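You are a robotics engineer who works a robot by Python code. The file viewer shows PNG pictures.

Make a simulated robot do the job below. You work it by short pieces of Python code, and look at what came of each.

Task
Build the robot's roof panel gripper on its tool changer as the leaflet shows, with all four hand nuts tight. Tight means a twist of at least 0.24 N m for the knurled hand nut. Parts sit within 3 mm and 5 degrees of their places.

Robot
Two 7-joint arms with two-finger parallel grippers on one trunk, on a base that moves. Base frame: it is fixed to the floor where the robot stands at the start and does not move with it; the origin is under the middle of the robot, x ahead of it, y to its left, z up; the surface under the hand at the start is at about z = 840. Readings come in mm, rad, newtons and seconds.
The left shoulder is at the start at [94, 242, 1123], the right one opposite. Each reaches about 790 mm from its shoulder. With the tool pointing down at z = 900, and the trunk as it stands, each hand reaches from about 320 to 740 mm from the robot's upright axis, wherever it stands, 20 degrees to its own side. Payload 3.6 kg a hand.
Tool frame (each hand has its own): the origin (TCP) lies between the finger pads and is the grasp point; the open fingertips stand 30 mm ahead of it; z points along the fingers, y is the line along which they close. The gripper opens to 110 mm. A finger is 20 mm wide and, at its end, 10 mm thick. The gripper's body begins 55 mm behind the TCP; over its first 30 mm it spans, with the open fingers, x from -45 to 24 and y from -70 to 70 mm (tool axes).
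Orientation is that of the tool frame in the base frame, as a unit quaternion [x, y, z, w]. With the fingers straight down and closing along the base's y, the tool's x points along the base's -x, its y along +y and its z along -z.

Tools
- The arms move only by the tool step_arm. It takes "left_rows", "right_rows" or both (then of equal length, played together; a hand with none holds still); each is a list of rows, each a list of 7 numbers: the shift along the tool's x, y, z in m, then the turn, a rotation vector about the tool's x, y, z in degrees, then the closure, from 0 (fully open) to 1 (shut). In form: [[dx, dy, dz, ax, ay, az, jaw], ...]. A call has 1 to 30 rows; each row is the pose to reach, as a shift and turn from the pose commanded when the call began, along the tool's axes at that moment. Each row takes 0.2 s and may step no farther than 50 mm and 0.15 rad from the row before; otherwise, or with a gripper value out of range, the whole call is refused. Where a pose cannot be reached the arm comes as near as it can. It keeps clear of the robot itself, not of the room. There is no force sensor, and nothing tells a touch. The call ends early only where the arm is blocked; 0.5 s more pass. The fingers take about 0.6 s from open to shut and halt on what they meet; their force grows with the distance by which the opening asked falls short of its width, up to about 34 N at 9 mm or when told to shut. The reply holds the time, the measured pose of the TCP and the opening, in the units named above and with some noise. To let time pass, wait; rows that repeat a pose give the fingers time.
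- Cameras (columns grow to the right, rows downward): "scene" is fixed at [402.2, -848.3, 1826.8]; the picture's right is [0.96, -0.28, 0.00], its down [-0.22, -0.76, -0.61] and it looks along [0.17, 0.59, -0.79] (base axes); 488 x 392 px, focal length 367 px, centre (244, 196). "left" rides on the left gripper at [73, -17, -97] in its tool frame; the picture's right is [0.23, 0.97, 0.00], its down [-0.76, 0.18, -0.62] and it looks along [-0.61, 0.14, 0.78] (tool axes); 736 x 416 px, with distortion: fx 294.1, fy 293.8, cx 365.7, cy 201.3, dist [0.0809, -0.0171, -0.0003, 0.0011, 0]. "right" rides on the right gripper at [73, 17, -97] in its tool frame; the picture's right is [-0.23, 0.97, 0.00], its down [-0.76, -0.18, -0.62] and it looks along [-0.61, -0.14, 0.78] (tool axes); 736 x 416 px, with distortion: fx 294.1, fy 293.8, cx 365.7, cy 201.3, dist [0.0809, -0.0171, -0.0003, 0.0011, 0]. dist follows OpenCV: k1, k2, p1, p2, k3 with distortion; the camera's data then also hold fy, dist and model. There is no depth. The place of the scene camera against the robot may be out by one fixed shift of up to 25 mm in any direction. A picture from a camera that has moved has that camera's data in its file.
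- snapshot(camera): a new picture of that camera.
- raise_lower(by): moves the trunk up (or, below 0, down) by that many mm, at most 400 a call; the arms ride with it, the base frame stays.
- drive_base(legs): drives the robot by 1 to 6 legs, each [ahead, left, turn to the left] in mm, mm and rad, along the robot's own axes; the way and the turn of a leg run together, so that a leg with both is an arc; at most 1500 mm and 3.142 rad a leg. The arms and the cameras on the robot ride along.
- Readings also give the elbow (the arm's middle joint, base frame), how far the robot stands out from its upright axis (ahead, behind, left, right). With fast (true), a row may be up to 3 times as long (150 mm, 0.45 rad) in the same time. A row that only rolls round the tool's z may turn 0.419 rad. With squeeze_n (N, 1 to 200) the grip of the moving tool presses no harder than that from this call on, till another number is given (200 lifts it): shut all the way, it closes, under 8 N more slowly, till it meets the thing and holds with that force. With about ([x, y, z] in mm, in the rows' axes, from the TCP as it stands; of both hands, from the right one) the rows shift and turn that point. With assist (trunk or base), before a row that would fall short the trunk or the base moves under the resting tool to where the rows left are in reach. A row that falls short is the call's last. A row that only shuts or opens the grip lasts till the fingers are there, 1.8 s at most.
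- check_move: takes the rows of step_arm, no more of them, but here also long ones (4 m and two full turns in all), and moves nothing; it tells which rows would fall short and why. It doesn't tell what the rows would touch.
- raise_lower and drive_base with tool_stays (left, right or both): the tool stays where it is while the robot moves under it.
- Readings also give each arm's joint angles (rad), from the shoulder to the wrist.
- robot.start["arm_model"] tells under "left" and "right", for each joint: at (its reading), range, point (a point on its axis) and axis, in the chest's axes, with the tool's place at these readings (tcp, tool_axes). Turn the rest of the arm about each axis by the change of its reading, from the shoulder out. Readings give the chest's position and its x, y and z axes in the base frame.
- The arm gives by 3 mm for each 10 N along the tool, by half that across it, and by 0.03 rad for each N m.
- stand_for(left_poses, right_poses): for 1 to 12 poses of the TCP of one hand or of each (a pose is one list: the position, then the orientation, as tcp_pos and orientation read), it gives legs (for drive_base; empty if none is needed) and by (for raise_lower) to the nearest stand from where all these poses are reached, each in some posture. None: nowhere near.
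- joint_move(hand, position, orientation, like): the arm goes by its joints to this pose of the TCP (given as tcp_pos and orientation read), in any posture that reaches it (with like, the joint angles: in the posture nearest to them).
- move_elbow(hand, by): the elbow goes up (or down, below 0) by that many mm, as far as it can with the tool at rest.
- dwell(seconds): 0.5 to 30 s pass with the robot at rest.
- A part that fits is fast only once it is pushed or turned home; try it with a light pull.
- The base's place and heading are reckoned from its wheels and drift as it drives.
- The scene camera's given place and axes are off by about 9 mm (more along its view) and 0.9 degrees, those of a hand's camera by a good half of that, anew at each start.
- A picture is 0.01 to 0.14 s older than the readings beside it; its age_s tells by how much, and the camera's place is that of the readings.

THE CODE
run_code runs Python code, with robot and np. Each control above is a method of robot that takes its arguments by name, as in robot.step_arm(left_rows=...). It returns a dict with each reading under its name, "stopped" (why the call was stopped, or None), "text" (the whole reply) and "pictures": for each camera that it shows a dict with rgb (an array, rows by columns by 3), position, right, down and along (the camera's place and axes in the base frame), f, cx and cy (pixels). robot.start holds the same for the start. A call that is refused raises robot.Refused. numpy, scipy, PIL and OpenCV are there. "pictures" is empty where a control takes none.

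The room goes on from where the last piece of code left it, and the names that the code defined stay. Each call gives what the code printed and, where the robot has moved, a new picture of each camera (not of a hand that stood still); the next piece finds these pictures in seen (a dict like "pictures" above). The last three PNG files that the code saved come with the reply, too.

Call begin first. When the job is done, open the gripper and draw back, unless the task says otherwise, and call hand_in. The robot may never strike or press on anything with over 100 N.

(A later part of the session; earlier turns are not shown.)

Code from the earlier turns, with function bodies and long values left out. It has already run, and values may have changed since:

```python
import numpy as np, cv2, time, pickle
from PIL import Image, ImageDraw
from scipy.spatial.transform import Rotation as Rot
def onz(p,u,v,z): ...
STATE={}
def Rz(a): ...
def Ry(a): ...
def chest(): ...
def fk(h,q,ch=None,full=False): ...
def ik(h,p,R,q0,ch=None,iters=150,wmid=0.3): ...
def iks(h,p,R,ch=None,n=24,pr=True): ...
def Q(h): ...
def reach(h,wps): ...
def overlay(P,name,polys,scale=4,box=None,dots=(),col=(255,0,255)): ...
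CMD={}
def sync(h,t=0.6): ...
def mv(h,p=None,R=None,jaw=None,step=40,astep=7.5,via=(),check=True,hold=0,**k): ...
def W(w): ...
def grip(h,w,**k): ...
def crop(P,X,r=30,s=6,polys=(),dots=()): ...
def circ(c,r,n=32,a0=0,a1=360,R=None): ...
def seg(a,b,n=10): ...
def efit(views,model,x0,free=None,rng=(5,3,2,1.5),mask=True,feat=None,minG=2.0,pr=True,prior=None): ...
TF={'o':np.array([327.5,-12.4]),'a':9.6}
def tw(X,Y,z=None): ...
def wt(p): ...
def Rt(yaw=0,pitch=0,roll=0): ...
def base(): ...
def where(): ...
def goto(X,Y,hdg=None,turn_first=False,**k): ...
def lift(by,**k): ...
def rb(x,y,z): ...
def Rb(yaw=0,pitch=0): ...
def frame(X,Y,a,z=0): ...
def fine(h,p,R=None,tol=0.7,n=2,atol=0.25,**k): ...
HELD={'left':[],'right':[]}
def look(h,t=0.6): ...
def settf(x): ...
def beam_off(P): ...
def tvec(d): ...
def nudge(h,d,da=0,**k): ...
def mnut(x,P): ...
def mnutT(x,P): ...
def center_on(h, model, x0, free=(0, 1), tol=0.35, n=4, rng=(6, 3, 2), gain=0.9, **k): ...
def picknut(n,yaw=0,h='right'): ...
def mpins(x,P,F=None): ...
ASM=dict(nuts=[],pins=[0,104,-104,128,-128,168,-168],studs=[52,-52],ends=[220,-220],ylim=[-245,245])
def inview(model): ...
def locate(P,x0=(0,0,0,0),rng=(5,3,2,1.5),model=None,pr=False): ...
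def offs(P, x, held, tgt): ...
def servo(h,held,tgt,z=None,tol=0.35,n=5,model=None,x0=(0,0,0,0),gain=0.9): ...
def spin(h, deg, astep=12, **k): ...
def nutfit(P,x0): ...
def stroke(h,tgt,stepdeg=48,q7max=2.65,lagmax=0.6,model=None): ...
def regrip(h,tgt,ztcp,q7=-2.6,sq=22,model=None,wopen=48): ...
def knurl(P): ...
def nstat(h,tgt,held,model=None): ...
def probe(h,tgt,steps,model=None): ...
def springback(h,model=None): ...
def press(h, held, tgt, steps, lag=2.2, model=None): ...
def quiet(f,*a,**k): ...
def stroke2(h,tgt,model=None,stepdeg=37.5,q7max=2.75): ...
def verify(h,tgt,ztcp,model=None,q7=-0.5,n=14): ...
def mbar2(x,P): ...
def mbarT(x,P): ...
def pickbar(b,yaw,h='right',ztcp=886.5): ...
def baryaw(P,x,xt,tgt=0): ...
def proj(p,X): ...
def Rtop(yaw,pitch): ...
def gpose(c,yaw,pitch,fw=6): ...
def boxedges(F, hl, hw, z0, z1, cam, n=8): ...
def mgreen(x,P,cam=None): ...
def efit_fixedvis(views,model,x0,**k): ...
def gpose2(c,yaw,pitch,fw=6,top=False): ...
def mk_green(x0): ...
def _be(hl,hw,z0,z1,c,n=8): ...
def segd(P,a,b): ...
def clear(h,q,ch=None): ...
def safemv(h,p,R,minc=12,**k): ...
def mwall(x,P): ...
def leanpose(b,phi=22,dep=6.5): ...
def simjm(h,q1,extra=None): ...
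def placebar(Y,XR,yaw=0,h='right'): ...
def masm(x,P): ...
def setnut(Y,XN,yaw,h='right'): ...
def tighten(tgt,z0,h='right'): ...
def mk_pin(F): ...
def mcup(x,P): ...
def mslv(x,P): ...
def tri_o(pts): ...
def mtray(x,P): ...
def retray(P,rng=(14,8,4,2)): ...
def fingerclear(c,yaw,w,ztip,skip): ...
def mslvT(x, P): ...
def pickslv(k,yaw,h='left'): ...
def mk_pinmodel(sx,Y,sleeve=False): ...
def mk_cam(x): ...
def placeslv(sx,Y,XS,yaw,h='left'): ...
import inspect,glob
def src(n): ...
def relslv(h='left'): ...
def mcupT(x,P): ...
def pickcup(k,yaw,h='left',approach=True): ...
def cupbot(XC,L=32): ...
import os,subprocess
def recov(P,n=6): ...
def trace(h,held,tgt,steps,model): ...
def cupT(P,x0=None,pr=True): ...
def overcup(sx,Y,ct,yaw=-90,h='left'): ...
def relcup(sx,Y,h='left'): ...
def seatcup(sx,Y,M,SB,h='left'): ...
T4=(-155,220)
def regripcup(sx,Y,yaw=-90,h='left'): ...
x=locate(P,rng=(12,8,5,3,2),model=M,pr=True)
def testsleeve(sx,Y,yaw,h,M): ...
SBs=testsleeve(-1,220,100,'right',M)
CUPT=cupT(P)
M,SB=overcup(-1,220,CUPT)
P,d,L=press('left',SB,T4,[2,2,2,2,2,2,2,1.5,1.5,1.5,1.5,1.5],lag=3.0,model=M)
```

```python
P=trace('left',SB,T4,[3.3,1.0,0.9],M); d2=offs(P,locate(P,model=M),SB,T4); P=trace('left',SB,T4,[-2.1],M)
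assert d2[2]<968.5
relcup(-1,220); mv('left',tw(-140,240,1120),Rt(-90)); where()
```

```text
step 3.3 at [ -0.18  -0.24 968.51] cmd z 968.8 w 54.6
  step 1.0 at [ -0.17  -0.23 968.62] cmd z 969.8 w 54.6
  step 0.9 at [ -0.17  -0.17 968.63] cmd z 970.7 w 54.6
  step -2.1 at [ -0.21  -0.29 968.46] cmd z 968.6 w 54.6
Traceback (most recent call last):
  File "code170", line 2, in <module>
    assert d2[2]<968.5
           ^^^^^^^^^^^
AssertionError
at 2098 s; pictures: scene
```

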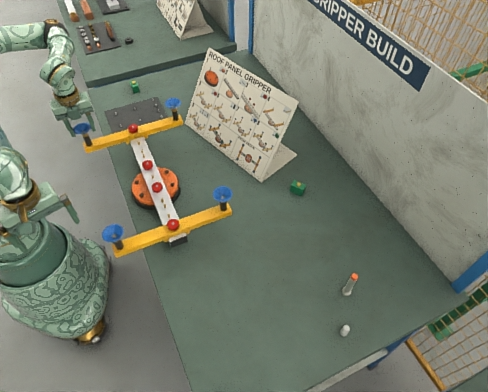

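```python
relcup(-1,220); mv('left',tw(-60,240,1125),Rt(-90))
goto(-440,-310,-15)
mv('left',tw(150,-212,1110),Rt(-90))
M=mk_pinmodel(1,-220,True); P=look('left'); P['occ']=[]
def mk_cupmodel(sx,Y):
    def m(x,P):
        F=frame(x[0],x[1],x[2],x[3])
        o=[F(seg([sx*25,Y+s*18.05,930],[sx*110,Y+s*18.05,930],24)) for s in(1,-1)]
        return o+[F(circ([sx*155,Y,1000.2],28.1,40)),F(circ([0,Y,945.8],16.8,30))]
    return m
MC=mk_cupmodel(1,-220); x=locate(P,rng=(16,10,5,3,2),model=MC,pr=True); overlay(P,'a.png',MC(x,P),2); where()
```

```text
fit [-154.57  218.86  999.3    28.1   984.      5.1 ] n 64 / 64 mad 0.18 px
base T [-436.1 -302.3] hdg -15.8 chest z 1262.1
  left T [  31.3 -238.8 1125.7] ypr [-90.9  -0.2  -0.1] w 72.6 q [ 1.57  0.76 -1.27  1.94  2.42 -2.29  0.69] elbow T [ -32.   34. 1248.]
  right T [-188.4 -711.7 1130.4] ypr [104.5  -0.1  -0.1] w 109.9 q [ 1.7   1.32 -1.4   2.25 -2.17  2.15  1.24] elbow T [-431. -866. 1272.]
fit [ 5.38 -2.69 -0.3   0.13] n 118 / 118 mad 0.20 px
base T [-436.1 -302.3] hdg -15.8 chest z 1261.8
  left T [ 149.  -213.3 1111.6] ypr [-89.9   0.1  -0.4] w 72.6 q [ 1.49  0.66 -1.16  1.44  2.28 -2.36  0.32] elbow T [ -23.    5. 1226.]
  right T [-188.5 -711.7 1130.4] ypr [104.5  -0.1  -0.1] w 109.9 q [ 1.71  1.32 -1.4   2.25 -2.17  2.15  1.24] elbow T [-433. -865. 1268.]
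at 2108 s; pictures: scene, right, left, b.png, a.png
```

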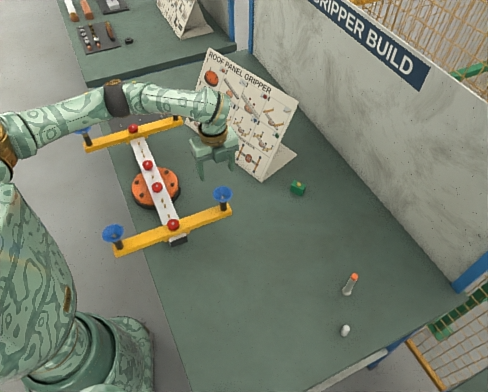

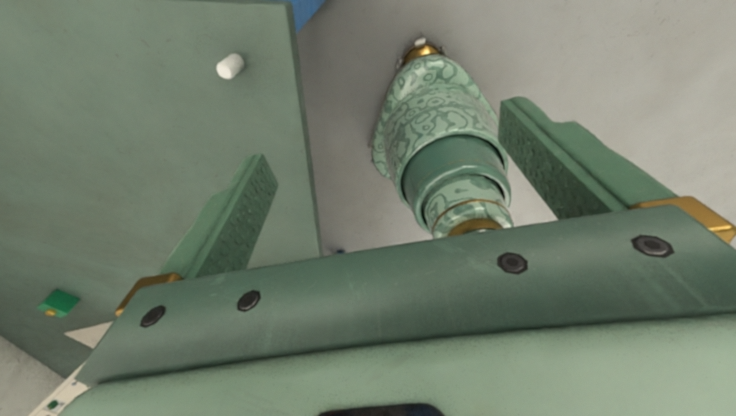

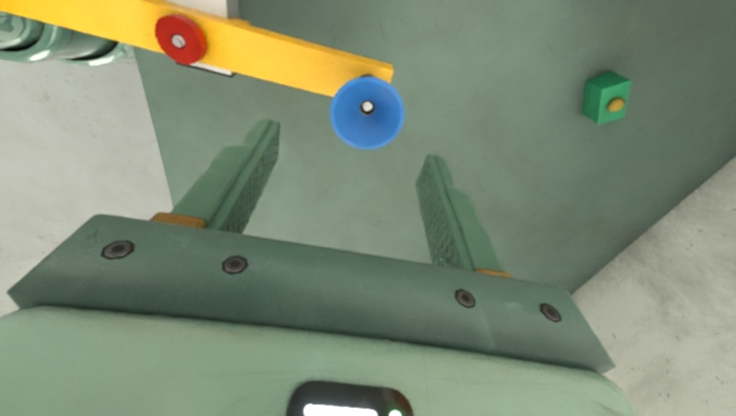

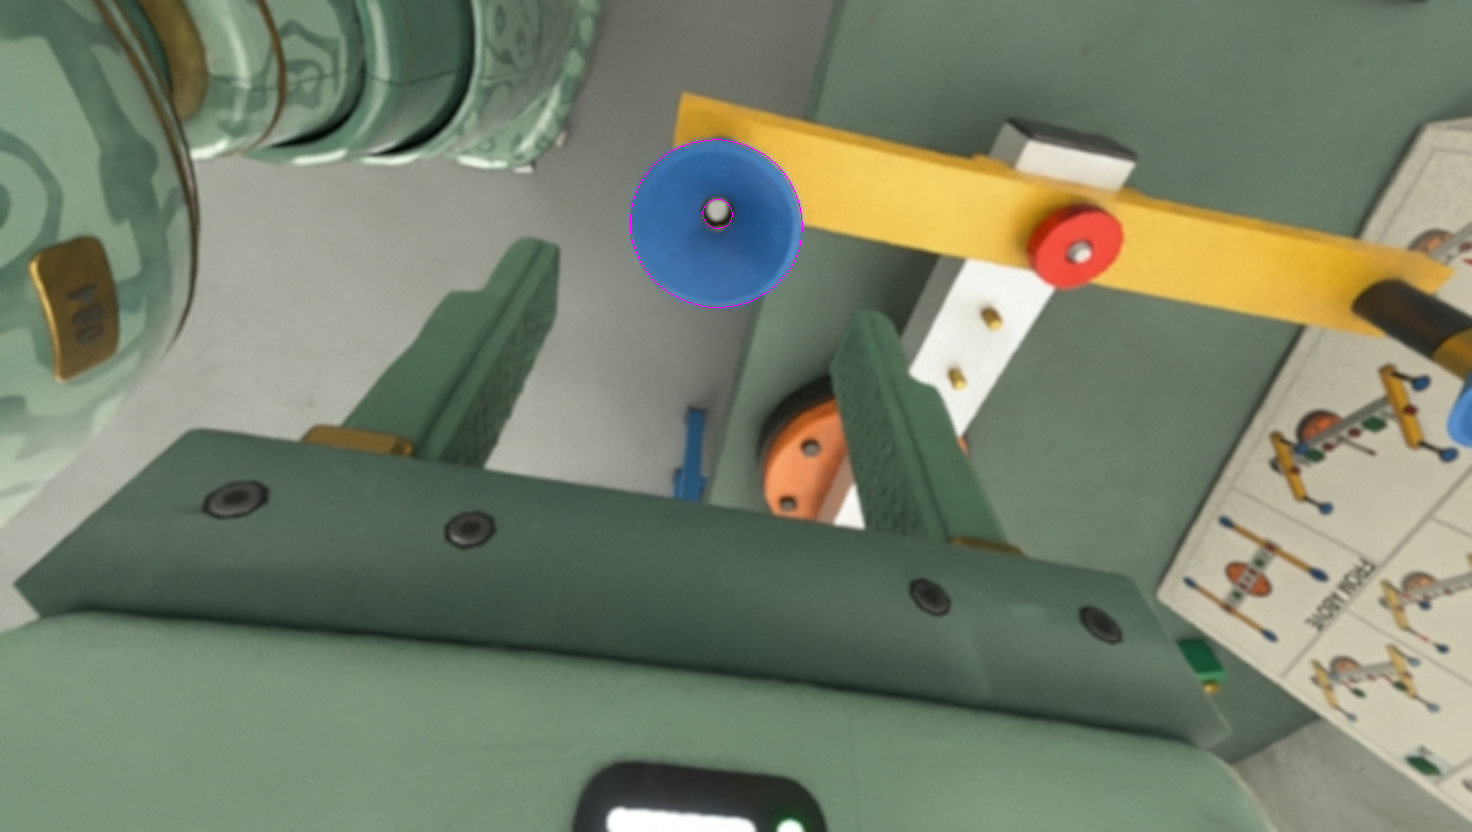

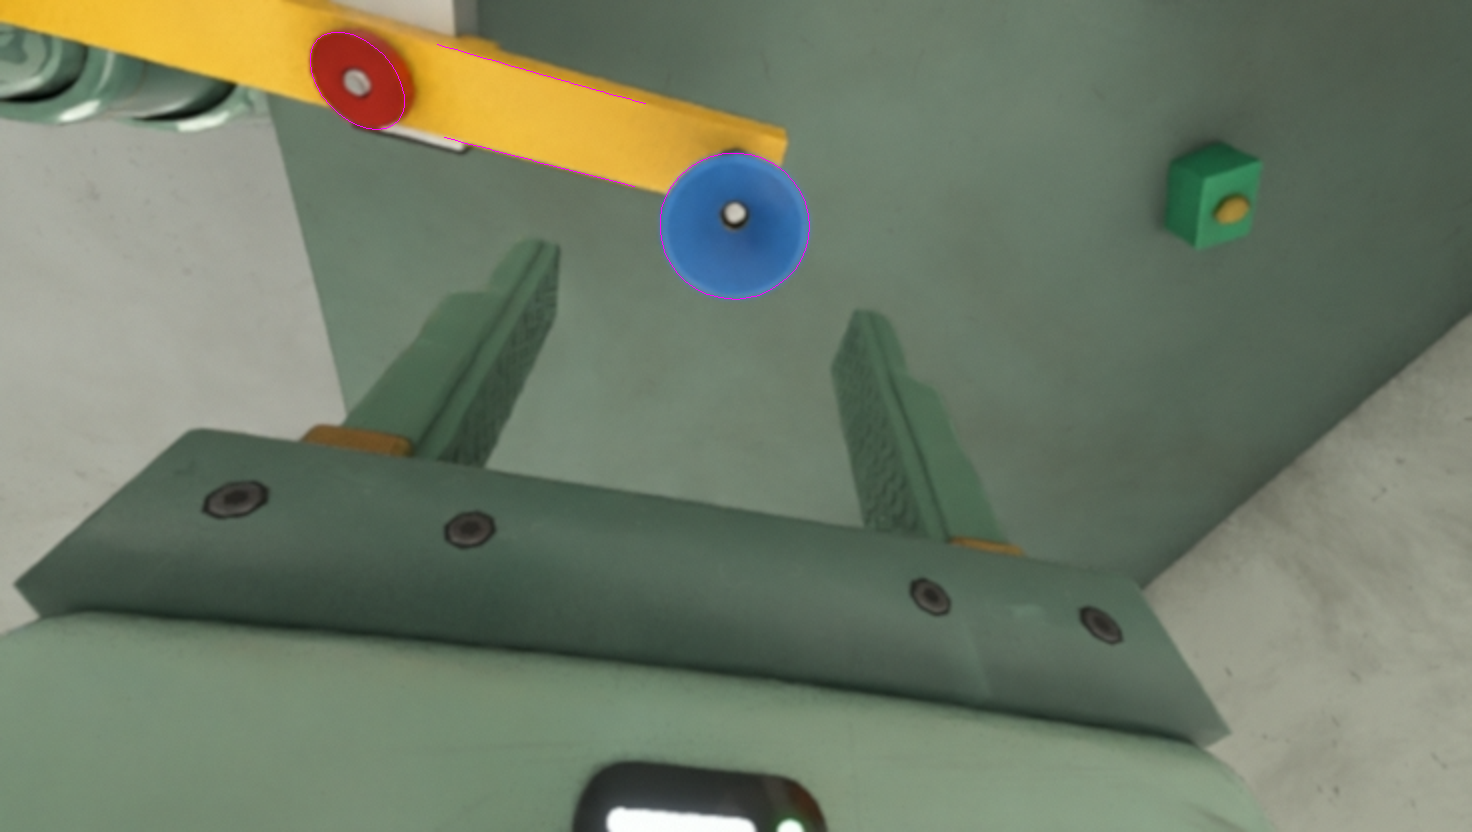

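```python
settf(x); CMD['left']=look('left')['tool']
ct=regripcup(1,-220); SB=cupbot(np.r_[ct[:3],0,0],31.6); T2=(155,-220)
P=trace('left',SB,T2,[0.01,1,1,-2],M)
```

```text
TF {'o': array([333.184, -25.995]), 'a': np.float64(6.573501277577994)}
fit [ 155.64 -218.66 1000.2    28.1   983.5     5.1 ] n 64 / 64 mad 0.28 px
  off [-0.17 -0.03] part [ 155.6 -219.4 1000.2] tcp z 1039.1
  off [-1.03 -0.43] part [ 155.8 -219.8 1000.2] tcp z 1015.7
  off [0.25 0.29] part [ 156.  -219.6 1000.2] tcp z 1014.3
w 54.5
fit [ 0.36 -0.04 13.74 -0.22  0.28] n 66 / 88 mad 0.33 px
  step 0.01 at [  0.52  -0.3  968.81] cmd z 970.2 w 54.5
  step 1 at [  0.43  -0.31 968.81] cmd z 971.2 w 54.5
  step 1 at [  0.48  -0.34 968.84] cmd z 972.2 w 54.5
  step -2 at [  0.46  -0.37 968.73] cmd z 970.2 w 54.5
at 2121 s; pictures: scene, left
```

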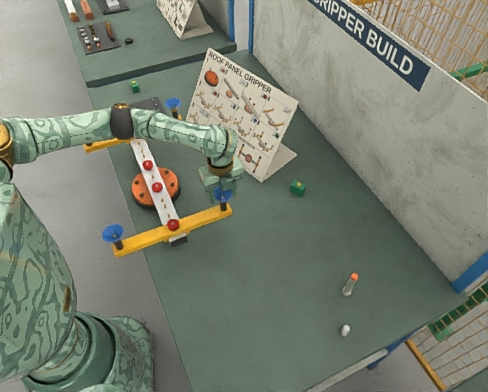

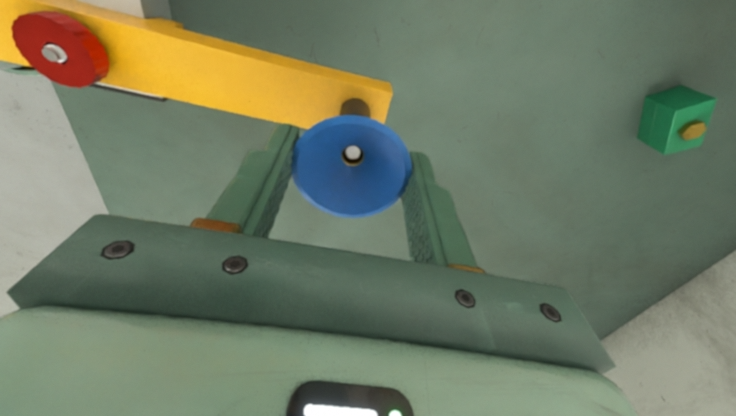

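```python
relcup(1,-220); mv('left',tw(60,-200,1135),Rt(-90)); mv('left',rb(380,300,1140),Rb(-90),jaw=W(110)); where()
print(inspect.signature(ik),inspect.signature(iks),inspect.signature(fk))
for k in STATE: print(k,STATE[k] if k not in('text','pictures') else '')
def Pq(p,R): return [*map(float,p),*map(float,Rot.from_matrix(R).as_quat())]
for nm,ps in [('green',[(tw(431,-202,885),Rt(124)),(tw(431,-202,1000),Rt(124))]),('sensor',[(tw(372,-578,940),Rt(120)),(tw(372,-578,1050),Rt(120))])]:
    r=robot.stand_for(right_poses=[Pq(*a) for a in ps]); print(nm,{k:v for k,v in r.items() if k in('legs','by','text')})
```

```text
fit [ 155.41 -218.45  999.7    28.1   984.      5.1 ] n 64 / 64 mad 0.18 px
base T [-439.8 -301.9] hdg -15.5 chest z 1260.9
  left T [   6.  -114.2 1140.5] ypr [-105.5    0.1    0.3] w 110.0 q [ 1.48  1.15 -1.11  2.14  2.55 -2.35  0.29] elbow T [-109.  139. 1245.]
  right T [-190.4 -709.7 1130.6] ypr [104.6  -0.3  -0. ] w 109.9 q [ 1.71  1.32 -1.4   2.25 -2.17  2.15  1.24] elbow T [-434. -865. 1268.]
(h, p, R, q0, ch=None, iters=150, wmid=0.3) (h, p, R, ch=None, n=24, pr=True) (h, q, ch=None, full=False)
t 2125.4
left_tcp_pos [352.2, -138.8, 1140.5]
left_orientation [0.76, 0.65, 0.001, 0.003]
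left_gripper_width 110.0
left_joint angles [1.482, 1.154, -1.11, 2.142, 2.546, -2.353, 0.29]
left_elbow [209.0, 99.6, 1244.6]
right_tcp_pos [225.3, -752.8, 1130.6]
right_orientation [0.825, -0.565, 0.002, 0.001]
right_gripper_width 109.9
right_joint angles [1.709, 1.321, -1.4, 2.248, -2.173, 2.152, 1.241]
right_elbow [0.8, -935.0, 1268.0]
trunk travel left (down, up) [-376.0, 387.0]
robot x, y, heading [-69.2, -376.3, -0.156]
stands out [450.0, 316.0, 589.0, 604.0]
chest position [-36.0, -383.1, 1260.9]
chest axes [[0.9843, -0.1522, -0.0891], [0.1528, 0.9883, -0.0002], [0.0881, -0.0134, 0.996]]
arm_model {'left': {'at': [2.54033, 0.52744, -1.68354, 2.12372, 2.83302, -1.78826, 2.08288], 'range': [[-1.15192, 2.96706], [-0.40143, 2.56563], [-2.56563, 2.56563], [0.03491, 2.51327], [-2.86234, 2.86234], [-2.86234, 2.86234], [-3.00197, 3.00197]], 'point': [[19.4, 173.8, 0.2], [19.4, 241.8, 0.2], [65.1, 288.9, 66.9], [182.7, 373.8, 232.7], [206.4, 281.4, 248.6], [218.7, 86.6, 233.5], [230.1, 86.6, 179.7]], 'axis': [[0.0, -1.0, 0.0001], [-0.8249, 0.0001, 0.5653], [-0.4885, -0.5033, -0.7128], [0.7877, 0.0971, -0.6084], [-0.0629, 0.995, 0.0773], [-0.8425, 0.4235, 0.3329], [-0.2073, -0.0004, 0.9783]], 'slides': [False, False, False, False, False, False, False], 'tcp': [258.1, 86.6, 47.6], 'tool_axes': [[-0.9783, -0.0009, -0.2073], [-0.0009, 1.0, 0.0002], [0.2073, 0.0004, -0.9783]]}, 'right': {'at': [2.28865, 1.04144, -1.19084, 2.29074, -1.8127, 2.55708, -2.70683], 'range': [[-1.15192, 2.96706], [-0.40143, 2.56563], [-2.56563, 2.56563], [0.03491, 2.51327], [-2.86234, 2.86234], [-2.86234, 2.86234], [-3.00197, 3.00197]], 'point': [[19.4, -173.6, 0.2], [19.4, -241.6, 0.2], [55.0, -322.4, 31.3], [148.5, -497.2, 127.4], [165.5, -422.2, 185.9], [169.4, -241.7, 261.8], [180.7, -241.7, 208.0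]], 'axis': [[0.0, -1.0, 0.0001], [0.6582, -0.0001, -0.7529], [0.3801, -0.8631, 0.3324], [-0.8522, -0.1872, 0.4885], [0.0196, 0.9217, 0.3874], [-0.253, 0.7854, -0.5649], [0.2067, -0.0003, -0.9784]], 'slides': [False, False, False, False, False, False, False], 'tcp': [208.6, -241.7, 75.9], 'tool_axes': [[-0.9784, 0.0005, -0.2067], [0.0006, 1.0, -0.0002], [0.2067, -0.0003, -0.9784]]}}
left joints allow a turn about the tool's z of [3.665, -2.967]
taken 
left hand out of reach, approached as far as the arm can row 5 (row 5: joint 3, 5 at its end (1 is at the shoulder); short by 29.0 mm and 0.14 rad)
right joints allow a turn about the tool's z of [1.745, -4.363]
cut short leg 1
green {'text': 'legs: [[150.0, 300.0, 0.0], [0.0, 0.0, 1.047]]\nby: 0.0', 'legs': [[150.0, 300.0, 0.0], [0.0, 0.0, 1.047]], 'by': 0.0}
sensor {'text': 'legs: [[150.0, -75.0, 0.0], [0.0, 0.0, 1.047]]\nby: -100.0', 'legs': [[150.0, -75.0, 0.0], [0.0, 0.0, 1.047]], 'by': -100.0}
at 2125 s; pictures: scene, left, b.png
```

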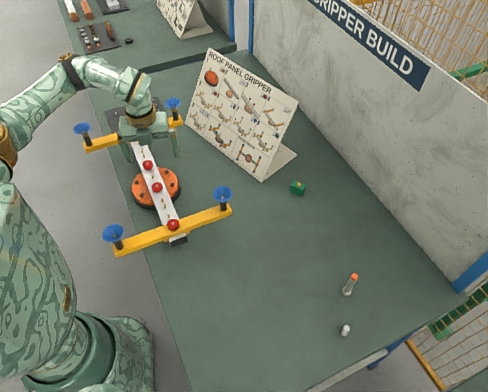

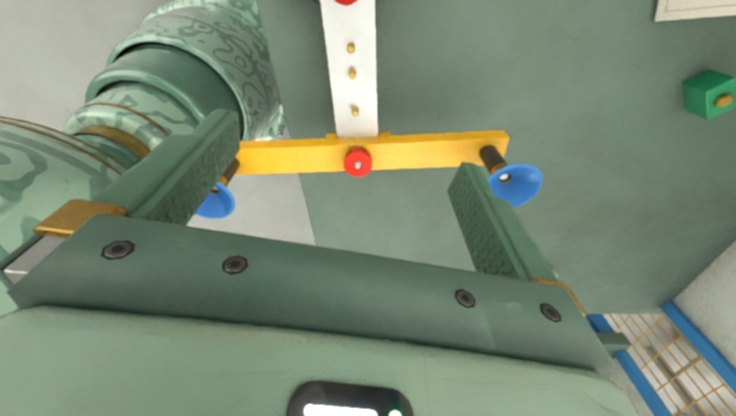

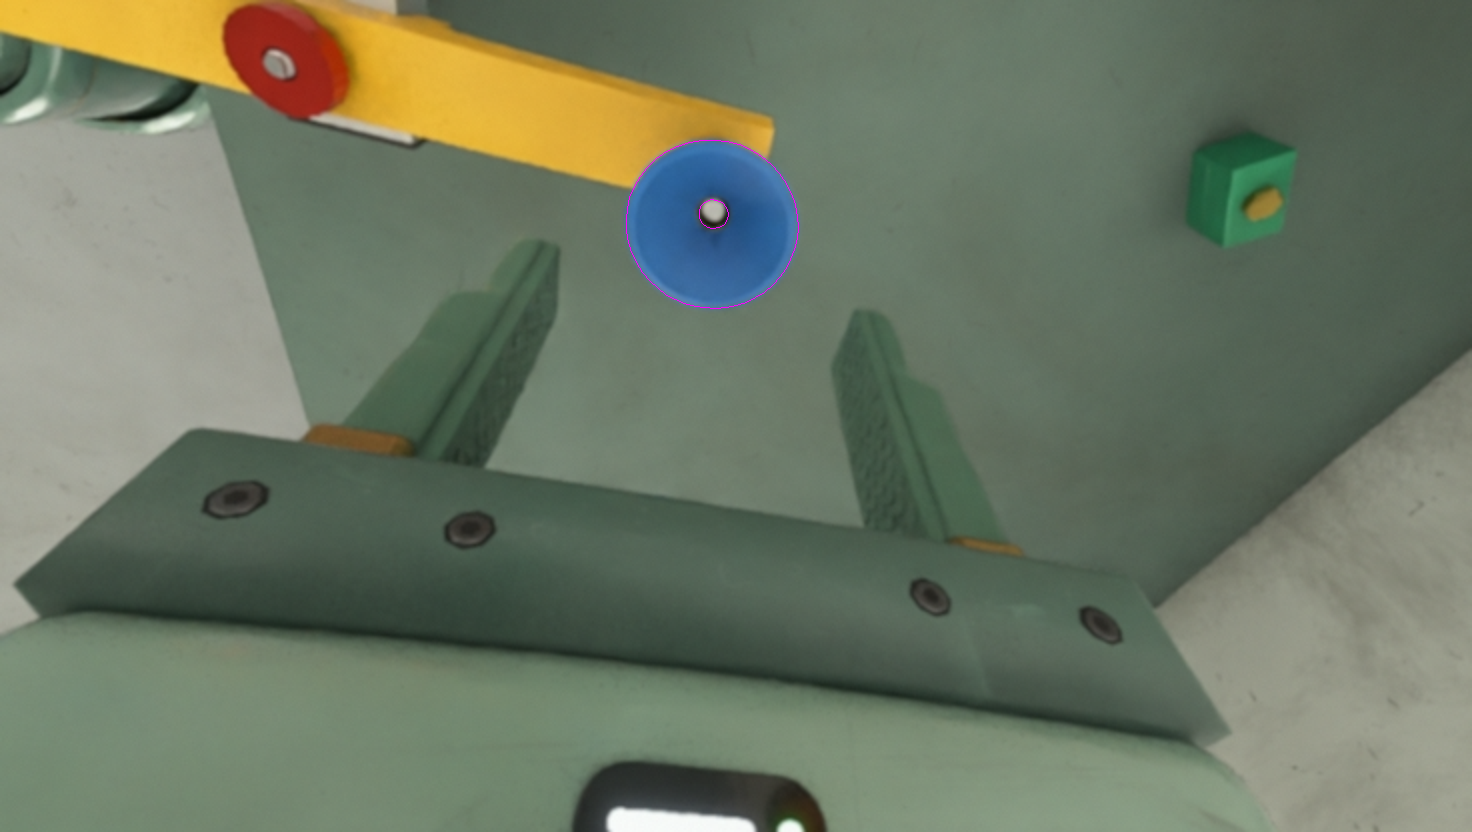

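```python
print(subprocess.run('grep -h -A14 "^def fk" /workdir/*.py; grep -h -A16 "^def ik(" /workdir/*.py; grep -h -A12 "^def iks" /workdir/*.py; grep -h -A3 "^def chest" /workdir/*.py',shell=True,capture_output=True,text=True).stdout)
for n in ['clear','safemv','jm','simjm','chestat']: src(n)
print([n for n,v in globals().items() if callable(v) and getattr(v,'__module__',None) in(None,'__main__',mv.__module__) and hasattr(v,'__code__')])
```

```text
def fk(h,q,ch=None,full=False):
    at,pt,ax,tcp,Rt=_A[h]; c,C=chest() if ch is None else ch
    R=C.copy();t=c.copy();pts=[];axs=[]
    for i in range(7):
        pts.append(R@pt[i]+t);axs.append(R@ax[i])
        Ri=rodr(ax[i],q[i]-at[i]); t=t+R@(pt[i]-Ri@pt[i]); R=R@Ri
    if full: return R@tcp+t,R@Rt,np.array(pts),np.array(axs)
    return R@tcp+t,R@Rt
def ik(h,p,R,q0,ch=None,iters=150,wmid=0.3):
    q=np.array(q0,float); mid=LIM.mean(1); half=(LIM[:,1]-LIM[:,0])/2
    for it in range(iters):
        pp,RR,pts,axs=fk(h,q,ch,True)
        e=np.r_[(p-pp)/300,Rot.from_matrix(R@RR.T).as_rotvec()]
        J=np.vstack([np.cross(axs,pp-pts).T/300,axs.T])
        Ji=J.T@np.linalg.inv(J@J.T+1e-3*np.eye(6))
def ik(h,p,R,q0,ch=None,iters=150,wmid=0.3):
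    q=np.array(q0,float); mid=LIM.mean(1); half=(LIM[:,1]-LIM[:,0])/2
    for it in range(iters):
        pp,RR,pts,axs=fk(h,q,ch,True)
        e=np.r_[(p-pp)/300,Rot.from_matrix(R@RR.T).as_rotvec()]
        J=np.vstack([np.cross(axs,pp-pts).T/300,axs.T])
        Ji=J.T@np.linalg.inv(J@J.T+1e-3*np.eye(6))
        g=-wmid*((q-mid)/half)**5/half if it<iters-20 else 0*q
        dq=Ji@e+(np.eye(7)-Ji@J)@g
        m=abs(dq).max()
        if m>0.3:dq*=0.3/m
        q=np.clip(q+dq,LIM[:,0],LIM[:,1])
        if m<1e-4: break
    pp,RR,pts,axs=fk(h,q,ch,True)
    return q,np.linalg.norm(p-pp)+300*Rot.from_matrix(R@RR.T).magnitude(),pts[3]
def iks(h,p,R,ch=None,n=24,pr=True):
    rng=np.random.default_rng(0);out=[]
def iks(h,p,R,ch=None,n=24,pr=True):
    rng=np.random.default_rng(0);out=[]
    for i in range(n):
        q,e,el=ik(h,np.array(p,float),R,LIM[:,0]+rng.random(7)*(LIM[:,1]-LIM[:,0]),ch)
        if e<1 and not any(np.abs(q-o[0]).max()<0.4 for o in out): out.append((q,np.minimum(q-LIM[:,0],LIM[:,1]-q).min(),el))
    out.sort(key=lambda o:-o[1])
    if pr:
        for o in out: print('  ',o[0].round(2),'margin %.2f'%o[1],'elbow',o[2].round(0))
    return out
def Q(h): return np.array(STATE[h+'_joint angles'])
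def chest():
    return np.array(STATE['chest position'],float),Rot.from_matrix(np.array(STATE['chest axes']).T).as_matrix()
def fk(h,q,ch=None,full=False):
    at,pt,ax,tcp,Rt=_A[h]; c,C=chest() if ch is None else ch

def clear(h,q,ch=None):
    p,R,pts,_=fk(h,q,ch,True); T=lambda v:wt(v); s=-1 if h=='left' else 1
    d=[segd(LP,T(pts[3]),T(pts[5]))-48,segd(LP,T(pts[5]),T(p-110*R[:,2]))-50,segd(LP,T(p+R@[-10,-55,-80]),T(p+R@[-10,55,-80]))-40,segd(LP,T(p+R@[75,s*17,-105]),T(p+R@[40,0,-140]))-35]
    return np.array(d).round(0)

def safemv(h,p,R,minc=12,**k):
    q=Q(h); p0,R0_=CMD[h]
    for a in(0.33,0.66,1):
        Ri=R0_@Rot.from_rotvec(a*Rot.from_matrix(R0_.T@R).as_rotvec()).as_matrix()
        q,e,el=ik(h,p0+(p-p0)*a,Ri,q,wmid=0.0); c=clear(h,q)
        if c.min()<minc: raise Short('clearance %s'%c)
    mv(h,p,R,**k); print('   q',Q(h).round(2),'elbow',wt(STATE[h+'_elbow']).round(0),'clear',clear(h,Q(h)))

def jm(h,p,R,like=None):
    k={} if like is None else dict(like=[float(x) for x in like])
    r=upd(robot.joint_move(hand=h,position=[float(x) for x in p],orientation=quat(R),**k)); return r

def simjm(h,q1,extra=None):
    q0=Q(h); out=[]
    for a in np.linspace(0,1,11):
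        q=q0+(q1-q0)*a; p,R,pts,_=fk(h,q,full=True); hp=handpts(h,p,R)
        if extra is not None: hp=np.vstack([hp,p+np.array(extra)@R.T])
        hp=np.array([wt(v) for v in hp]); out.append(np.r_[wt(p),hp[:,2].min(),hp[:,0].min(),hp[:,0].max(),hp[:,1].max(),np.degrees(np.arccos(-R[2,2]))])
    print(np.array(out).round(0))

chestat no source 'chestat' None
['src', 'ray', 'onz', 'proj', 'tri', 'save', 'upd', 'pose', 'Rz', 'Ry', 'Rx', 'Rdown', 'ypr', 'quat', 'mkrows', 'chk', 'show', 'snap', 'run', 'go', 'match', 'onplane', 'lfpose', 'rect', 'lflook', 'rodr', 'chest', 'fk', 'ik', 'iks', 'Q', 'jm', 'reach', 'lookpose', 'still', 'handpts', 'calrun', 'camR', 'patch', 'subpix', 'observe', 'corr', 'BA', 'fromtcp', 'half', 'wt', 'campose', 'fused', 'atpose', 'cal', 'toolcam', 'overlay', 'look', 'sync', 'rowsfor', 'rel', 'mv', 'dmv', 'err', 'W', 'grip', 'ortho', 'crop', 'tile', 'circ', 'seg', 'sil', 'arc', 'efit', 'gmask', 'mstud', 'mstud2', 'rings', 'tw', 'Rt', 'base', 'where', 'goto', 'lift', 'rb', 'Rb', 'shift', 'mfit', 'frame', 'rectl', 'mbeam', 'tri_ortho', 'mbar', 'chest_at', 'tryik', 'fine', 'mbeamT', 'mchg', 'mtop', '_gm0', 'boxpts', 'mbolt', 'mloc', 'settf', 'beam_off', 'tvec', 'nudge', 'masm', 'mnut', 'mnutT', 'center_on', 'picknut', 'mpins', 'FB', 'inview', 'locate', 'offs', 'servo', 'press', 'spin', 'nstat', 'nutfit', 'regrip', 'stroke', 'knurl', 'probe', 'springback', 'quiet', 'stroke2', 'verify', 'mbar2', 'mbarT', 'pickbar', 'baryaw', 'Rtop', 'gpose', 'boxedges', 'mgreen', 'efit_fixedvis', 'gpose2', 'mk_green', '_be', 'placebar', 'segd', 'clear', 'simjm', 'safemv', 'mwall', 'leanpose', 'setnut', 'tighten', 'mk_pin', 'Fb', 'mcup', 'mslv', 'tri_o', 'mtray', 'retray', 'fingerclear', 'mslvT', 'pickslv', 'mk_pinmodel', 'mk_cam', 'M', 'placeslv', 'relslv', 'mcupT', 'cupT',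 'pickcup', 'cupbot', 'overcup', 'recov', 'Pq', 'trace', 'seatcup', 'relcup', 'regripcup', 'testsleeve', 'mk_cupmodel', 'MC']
at 2125 s; pictures: none, as the robot has not moved
```

```python
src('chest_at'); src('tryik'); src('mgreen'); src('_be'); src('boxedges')
def chat(X,Y,hdg,z):
    a=hdg+TF['a']; C=Rz(a)@Ry(5.0); return np.r_[tw(X,Y)+Rz(a)[:2,:2]@np.array([34,0]),z],C
c,C=chest(); print(c,C, chat(*wt(base()[0]),base()[1]-TF['a'],1261))
for st in[(-330,-450,65),(-320,-460,70),(-300,-470,68),(-340,-430,60)]:
  for z in(1260,1180):
    ch=chat(*st,z); out=[]
    for p,yaw in[((431,-202,885),124),((431,-202,1000),124),((372,-578,940),150),((372,-578,1060),150),((306,-675,885),150)]:
        q,e,el=ik('right',tw(*p),Rt(yaw),Q('right'),ch); out.append((round(e),round(q[3],2),round(el[2])))
    print(st,z,out)
```

```text
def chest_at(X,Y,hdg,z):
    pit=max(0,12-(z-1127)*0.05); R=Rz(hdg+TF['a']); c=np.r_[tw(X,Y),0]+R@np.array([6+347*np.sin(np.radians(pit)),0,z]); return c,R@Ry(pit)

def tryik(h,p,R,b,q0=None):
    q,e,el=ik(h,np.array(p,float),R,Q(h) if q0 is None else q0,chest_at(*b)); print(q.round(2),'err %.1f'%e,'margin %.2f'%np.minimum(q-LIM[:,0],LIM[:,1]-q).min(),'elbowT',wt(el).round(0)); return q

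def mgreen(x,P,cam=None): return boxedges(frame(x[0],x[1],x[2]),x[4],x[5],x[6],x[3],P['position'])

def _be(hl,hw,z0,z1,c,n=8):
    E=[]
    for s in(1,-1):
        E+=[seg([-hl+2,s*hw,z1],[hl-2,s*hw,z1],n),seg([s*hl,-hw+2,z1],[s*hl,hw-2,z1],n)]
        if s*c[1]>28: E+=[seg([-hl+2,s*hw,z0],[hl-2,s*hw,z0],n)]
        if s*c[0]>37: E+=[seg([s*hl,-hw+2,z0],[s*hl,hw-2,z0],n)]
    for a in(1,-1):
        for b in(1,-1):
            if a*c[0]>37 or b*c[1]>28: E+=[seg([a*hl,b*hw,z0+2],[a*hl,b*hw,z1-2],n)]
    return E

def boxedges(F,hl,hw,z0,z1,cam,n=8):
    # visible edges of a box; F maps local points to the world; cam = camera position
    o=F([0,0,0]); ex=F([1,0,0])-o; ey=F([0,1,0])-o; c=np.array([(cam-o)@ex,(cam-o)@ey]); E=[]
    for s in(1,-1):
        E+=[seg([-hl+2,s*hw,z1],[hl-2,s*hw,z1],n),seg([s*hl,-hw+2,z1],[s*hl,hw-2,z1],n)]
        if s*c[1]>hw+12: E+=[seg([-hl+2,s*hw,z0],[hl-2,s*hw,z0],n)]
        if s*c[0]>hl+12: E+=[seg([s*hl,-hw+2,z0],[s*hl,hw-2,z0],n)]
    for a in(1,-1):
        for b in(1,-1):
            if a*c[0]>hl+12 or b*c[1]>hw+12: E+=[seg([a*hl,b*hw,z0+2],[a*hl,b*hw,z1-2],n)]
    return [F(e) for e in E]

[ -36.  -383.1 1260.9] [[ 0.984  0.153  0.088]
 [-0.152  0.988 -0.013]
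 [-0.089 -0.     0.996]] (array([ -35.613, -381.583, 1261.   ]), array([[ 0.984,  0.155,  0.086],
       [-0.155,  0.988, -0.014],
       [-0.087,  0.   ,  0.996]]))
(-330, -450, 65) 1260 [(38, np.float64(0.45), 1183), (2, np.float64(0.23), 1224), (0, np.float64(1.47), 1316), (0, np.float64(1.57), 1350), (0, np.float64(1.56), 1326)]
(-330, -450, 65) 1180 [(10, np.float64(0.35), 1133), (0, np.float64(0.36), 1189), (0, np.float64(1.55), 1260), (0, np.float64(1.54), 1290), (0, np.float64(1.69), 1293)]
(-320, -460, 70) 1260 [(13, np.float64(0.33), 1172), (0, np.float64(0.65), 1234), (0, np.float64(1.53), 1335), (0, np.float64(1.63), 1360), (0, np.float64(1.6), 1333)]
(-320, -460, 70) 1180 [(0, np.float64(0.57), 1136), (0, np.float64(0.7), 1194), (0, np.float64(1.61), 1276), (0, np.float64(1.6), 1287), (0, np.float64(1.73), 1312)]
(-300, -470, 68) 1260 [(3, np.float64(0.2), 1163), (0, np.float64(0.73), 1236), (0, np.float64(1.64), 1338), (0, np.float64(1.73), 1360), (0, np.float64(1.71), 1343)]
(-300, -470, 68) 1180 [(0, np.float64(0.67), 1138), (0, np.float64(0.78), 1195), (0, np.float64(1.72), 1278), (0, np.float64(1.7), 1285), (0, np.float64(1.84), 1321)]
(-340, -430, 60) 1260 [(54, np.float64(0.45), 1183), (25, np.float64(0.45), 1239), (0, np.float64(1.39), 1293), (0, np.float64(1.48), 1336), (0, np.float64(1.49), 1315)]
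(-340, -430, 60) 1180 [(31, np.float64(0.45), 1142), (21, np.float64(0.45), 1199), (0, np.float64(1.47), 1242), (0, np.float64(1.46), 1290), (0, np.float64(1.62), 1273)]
at 2125 s; pictures: none, as the robot has not moved
```

```python
mv('left',rb(330,300,1200),Rb(-90)); mv('right',rb(300,-340,1200),Rb(100))
goto(-440,-465,-15); goto(-440,-465,70); goto(-350,-465,70)
```

```text
base T [-438.7 -469.2] hdg -15.0 chest z 1268.6
  left T [ -42.  -260.2 1203.2] ypr [-105.5    0.2    0.3] w 110.0 q [ 1.8   1.23 -1.25  2.25  2.82 -2.41  0.42] elbow T [-131.   -2. 1293.]
  right T [-237.9 -871.8 1198. ] ypr [84.9  0.1 -0.1] w 109.9 q [ 1.83  1.42 -1.27  2.32 -2.14  2.42  1.44] elbow T [ -458. -1028.  1286.]
base T [-440.1 -461.4] hdg 71.1 chest z 1267.2
  left T [-617.4  -51.6 1202.8] ypr [-19.7   0.1   0.2] w 110.0 q [ 1.8   1.23 -1.25  2.25  2.82 -2.41  0.42] elbow T [-879. -121. 1291.]
  right T [ -21.  -289.9 1199.5] ypr [170.7   0.   -0.1] w 109.9 q [ 1.83  1.42 -1.27  2.32 -2.14  2.42  1.44] elbow T [ 116. -524. 1287.]
base T [-350.9 -466.7] hdg 69.8 chest z 1267.5
  left T [-516.5  -51.6 1202. ] ypr [-20.8   0.2   0.3] w 110.0 q [ 1.8   1.23 -1.25  2.25  2.82 -2.41  0.42] elbow T [-781. -116. 1292.]
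  right T [  73.7 -302.7 1198.5] ypr [169.4   0.   -0.1] w 109.9 q [ 1.83  1.42 -1.27  2.32 -2.14  2.42  1.44] elbow T [ 206. -541. 1288.]
at 2139 s; pictures: scene, right, left
```

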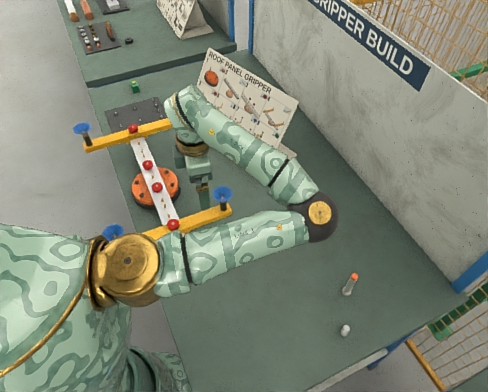

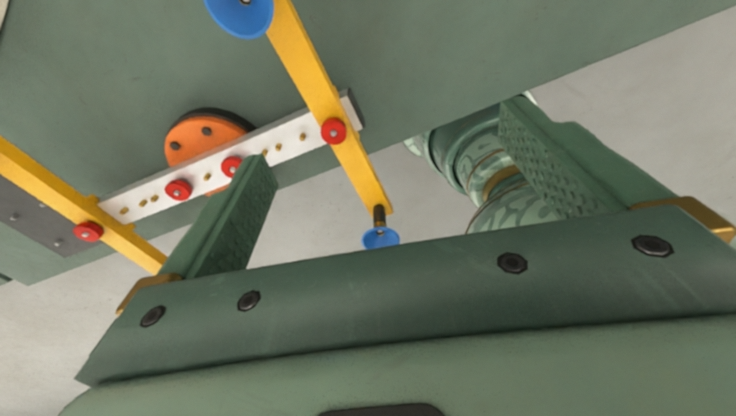

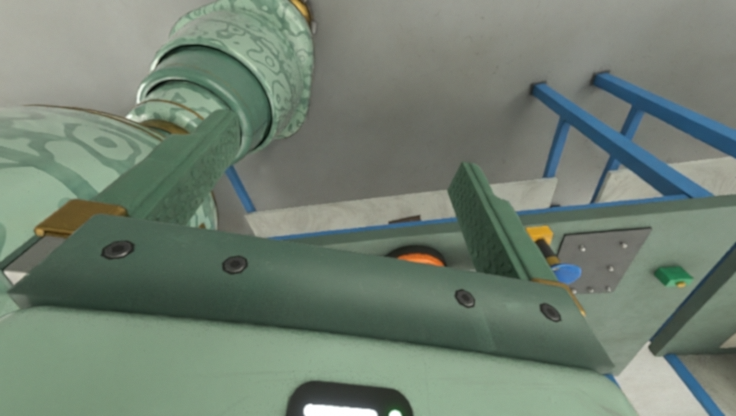

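```python
print(ASM)
def masm2(x,P):
    F=frame(x[0],x[1],x[2],x[3])
    return masm(x,P)+[F(circ([a,b,1000.2],28.1,30)) for a in(155,-155) for b in(220,-220)]
mv('right',tw(20,-330,1150),Rt(180)); P=look('right'); x=locate(P,rng=(16,10,5,3,2),model=masm2,pr=True); overlay(P,'a.png',masm2(x,P),2)
```

```text
{'nuts': [(-52, 925.8), (52, 925.8), (-220, 945.8), (220, 945.8)], 'pins': [0, 104, -104, 128, -128, 168, -168], 'studs': [], 'ends': [], 'ylim': [-195, 195]}
Traceback (most recent call last):
  File "code177", line 5, in <module>
    mv('right',tw(20,-330,1150),Rt(180)); P=look('right'); x=locate(P,rng=(16,10,5,3,2),model=masm2,pr=True); overlay(P,'a.png',masm2(x,P),2)
    ~~^^^^^^^^^^^^^^^^^^^^^^^^^^^^^^^^^^
Short: right hand would fall short: row 2 (row 2: joint 4 at its end (1 is at the shoulder); short by 22.0 mm and 0.052 rad; the last pose is in reach with the trunk moved by -100.0 mm; with assist the robot looks for a place from which the rows are in reach)
at 2139 s; pictures: scene
```

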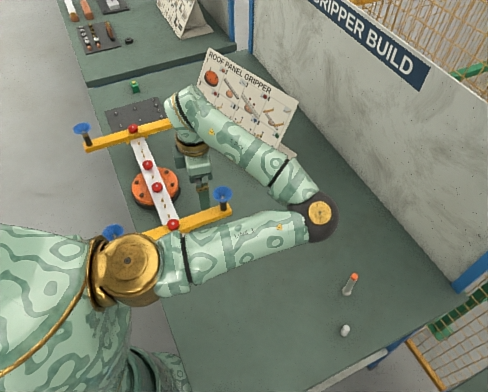

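```python
P=look('right'); x=locate(P,rng=(16,10,5,3,2),model=masm2,pr=True); overlay(P,'a.png',masm2(x,P),2); settf(x); sync('right')
mv('right',tw(160,-370,1130),Rt(185,15)); P=look('right')
overlay(P,'b.png',[circ(tw(*wt(base()[0]),z),r,48) for z,r in((840,170),(1000,170))]+[circ(tw(-155,-220,1000),28)],2); where()
```

```text
fit [-0.66  0.9   0.42 -0.56] n 524 / 742 mad 0.36 px
TF {'o': array([332.421, -25.173]), 'a': np.float64(6.99688836300073)}
base T [-353.7 -465. ] hdg 69.4 chest z 1267.5
  left T [-516.   -48.8 1202.1] ypr [-21.2   0.1   0.2] w 110.0 q [ 1.8   1.23 -1.25  2.25  2.82 -2.41  0.42] elbow T [-781. -111. 1292.]
  right T [ 158.7 -370.4 1130.2] ypr [-174.7   14.8   -0.2] w 109.9 q [ 1.63  1.8  -1.39  2.12 -1.96  2.14  0.74] elbow T [ 168. -651. 1274.]
at 2143 s; pictures: scene, right, a.png, b.png
```

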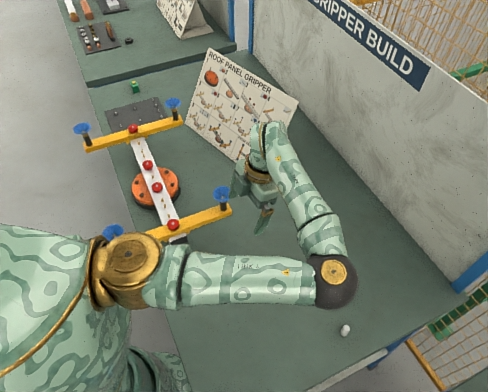

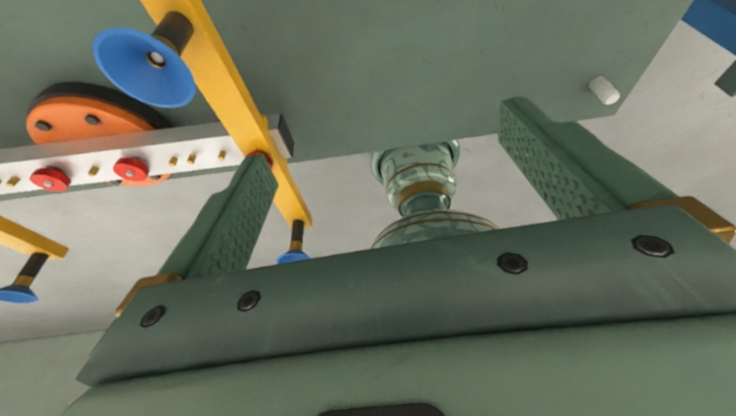

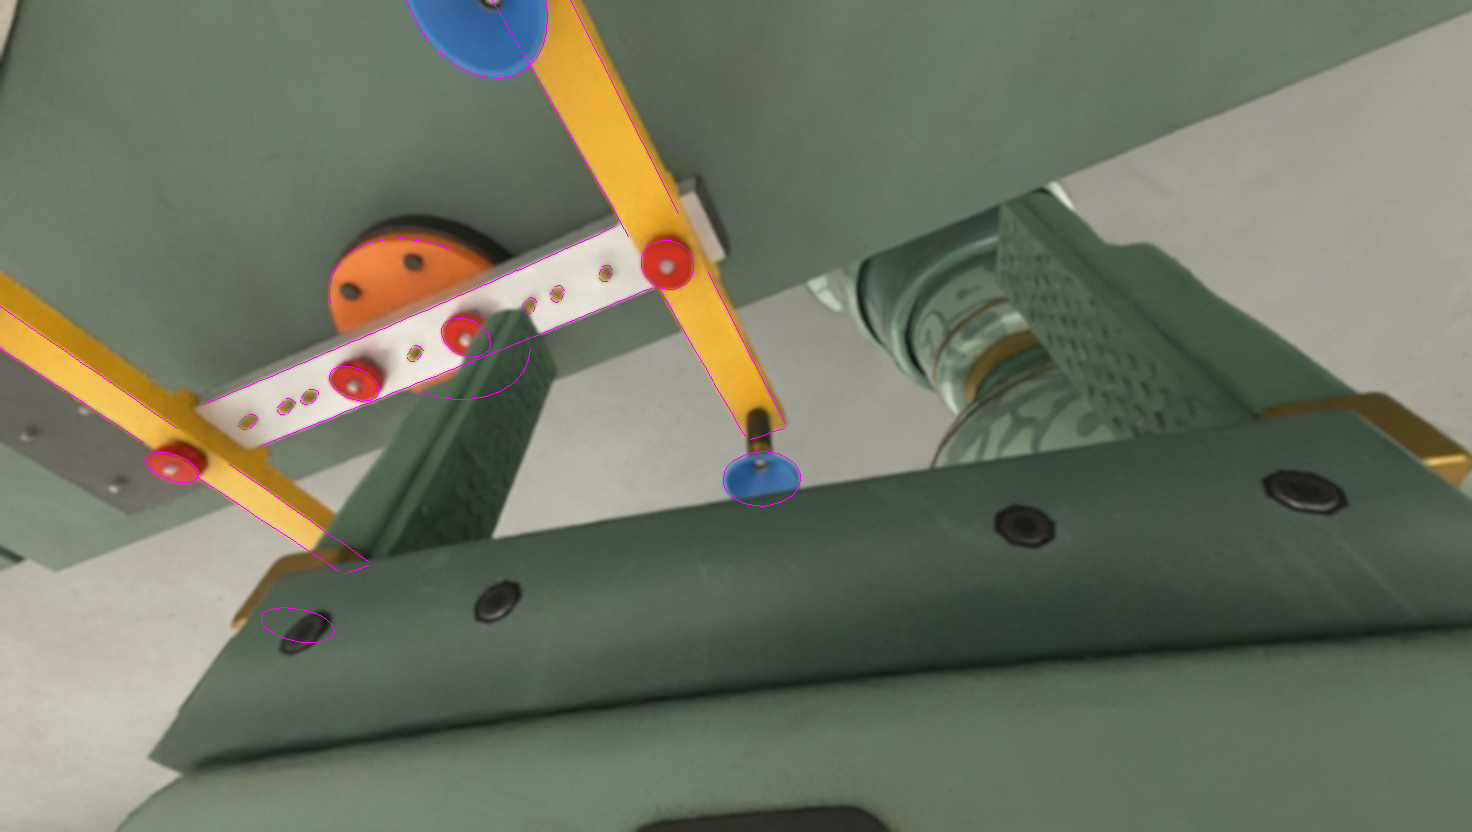

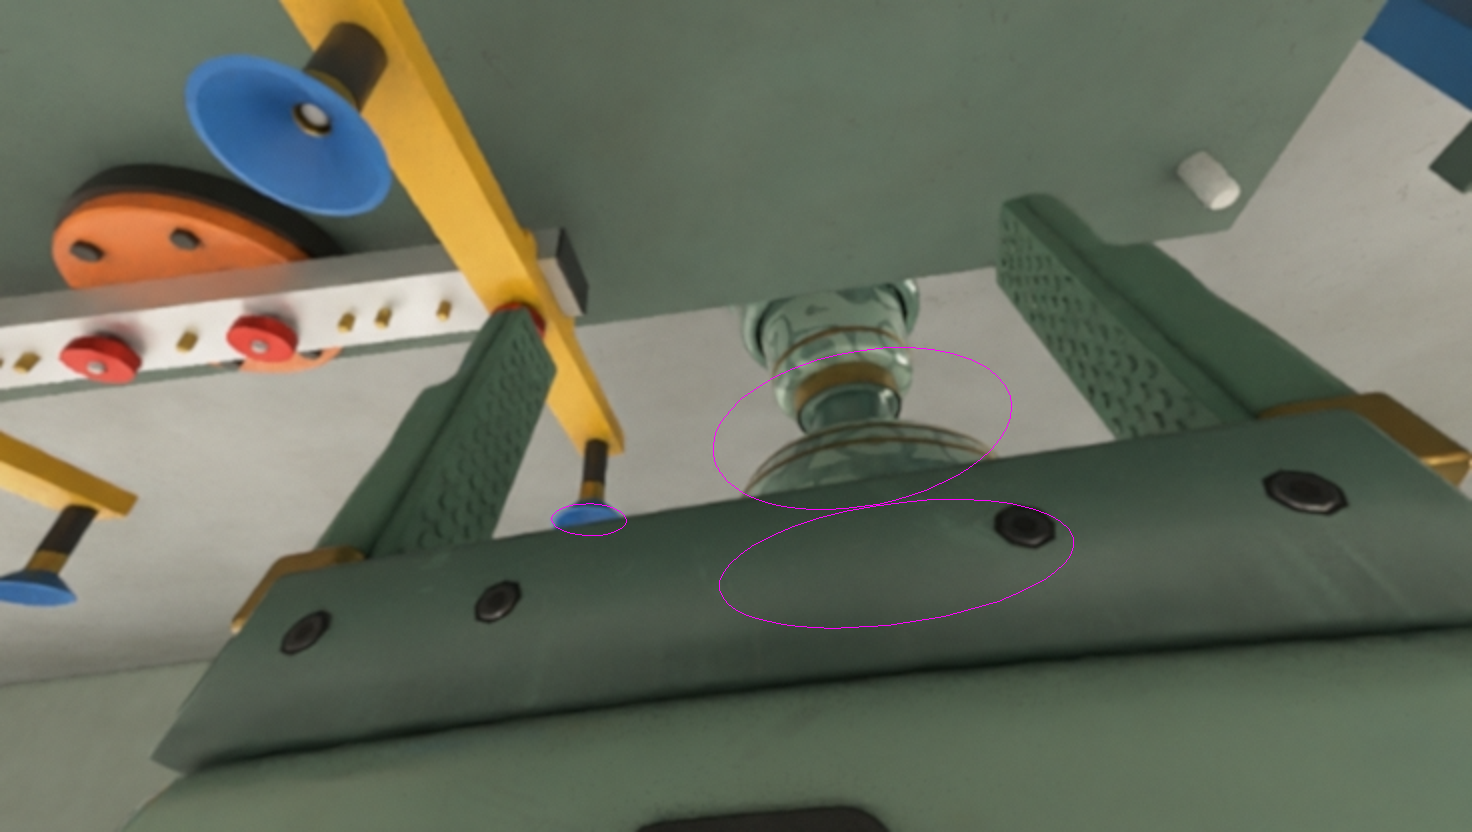

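```python
mv('right',tw(260,-380,1170),Rt(140))
goto(-316,-465,70); lift(-75); where()
print(reach('right',[(tw(400,-260,1060),Rt(124)),(tw(431,-202,1000),Rt(124)),(tw(431,-202,885),Rt(124))]))
```

```text
base T [-310.4 -464.2] hdg 69.7 chest z 1267.1
  left T [-481.   -51.3 1202.3] ypr [-20.6   0.1   0.1] w 110.0 q [ 1.8   1.23 -1.25  2.25  2.82 -2.41  0.42] elbow T [-748. -119. 1296.]
  right T [ 299.5 -375.7 1171.4] ypr [140.6   0.2   0.2] w 109.9 q [ 1.62  1.77 -1.23  1.89 -2.34  2.36  1.17] elbow T [ 214. -640. 1278.]
base T [-310.4 -464.2] hdg 69.7 chest z 1192.7
  left T [-480.8  -50.3 1127.9] ypr [-20.6  -0.    0.2] w 110.0 q [ 1.96  1.28 -1.32  2.32  2.84 -2.37  0.41] elbow T [-749. -111. 1223.]
  right T [ 298.7 -374.8 1095.8] ypr [140.5   0.    0.3] w 109.9 q [ 0.9   2.03 -0.74  1.94 -1.82  1.84  1.37] elbow T [ 187. -642. 1293.]
(True, 'every row is in reach')
at 2150 s; pictures: scene, right, left
```

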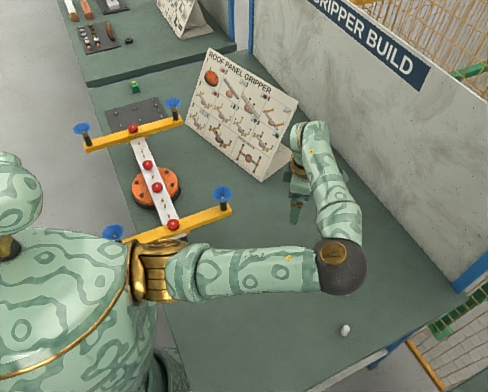

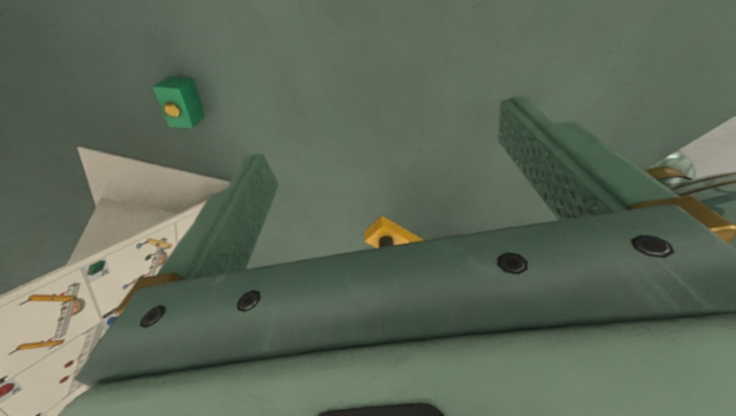

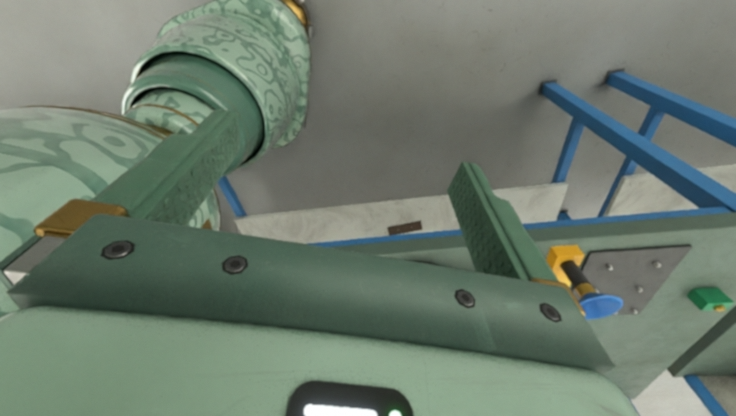

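```python
P0=look('right'); c=wt(onz(P0,173,110,878).ravel()); print(c)
safemv('right',tw(c[0]-10,c[1]-30,1020),Rt(124),jaw=W(50)); P1=look('right')
g0=np.array([c[0],c[1],124,873.3,21.8,13,840]); MG=mk_green(g0)
fg=lambda im:im[...,1]-im[...,0]
g=efit([P1],MG,g0,free=[0,1,2],rng=(8,5,3,2)); overlay(P1,'a.png',MG(g,P1),2)
safemv('right',tw(g[0],g[1],940),Rt(g[2]),step=25); P2=look('right'); g=efit([P2],MG,g,free=[0,1,2],rng=(4,3,2))
Image.fromarray(crop(P2,tw(g[0],g[1],860),70,6,MG(g,P2))).save('b.png')
```

```text
[ 430.093 -200.08   878.   ]
   q [ 1.21  1.18 -0.69  1.11 -2.79  2.33  1.14] elbow [ 247. -457. 1146.] clear [154. 122.  80. 172.]
fit [ 432.46 -199.09  123.42  873.3    21.8    13.    840.  ] n 70 / 72 mad 0.44 px
   q [ 1.23  1.06 -0.89  0.88 -2.55  1.97  1.29] elbow [ 240. -420. 1127.] clear [ 94.  70.  46. 123.]
fit [ 432.68 -197.81  124.43  873.3    21.8    13.    840.  ] n 56 / 56 mad 0.22 px
at 2154 s; pictures: scene, right, a.png, b.png
```

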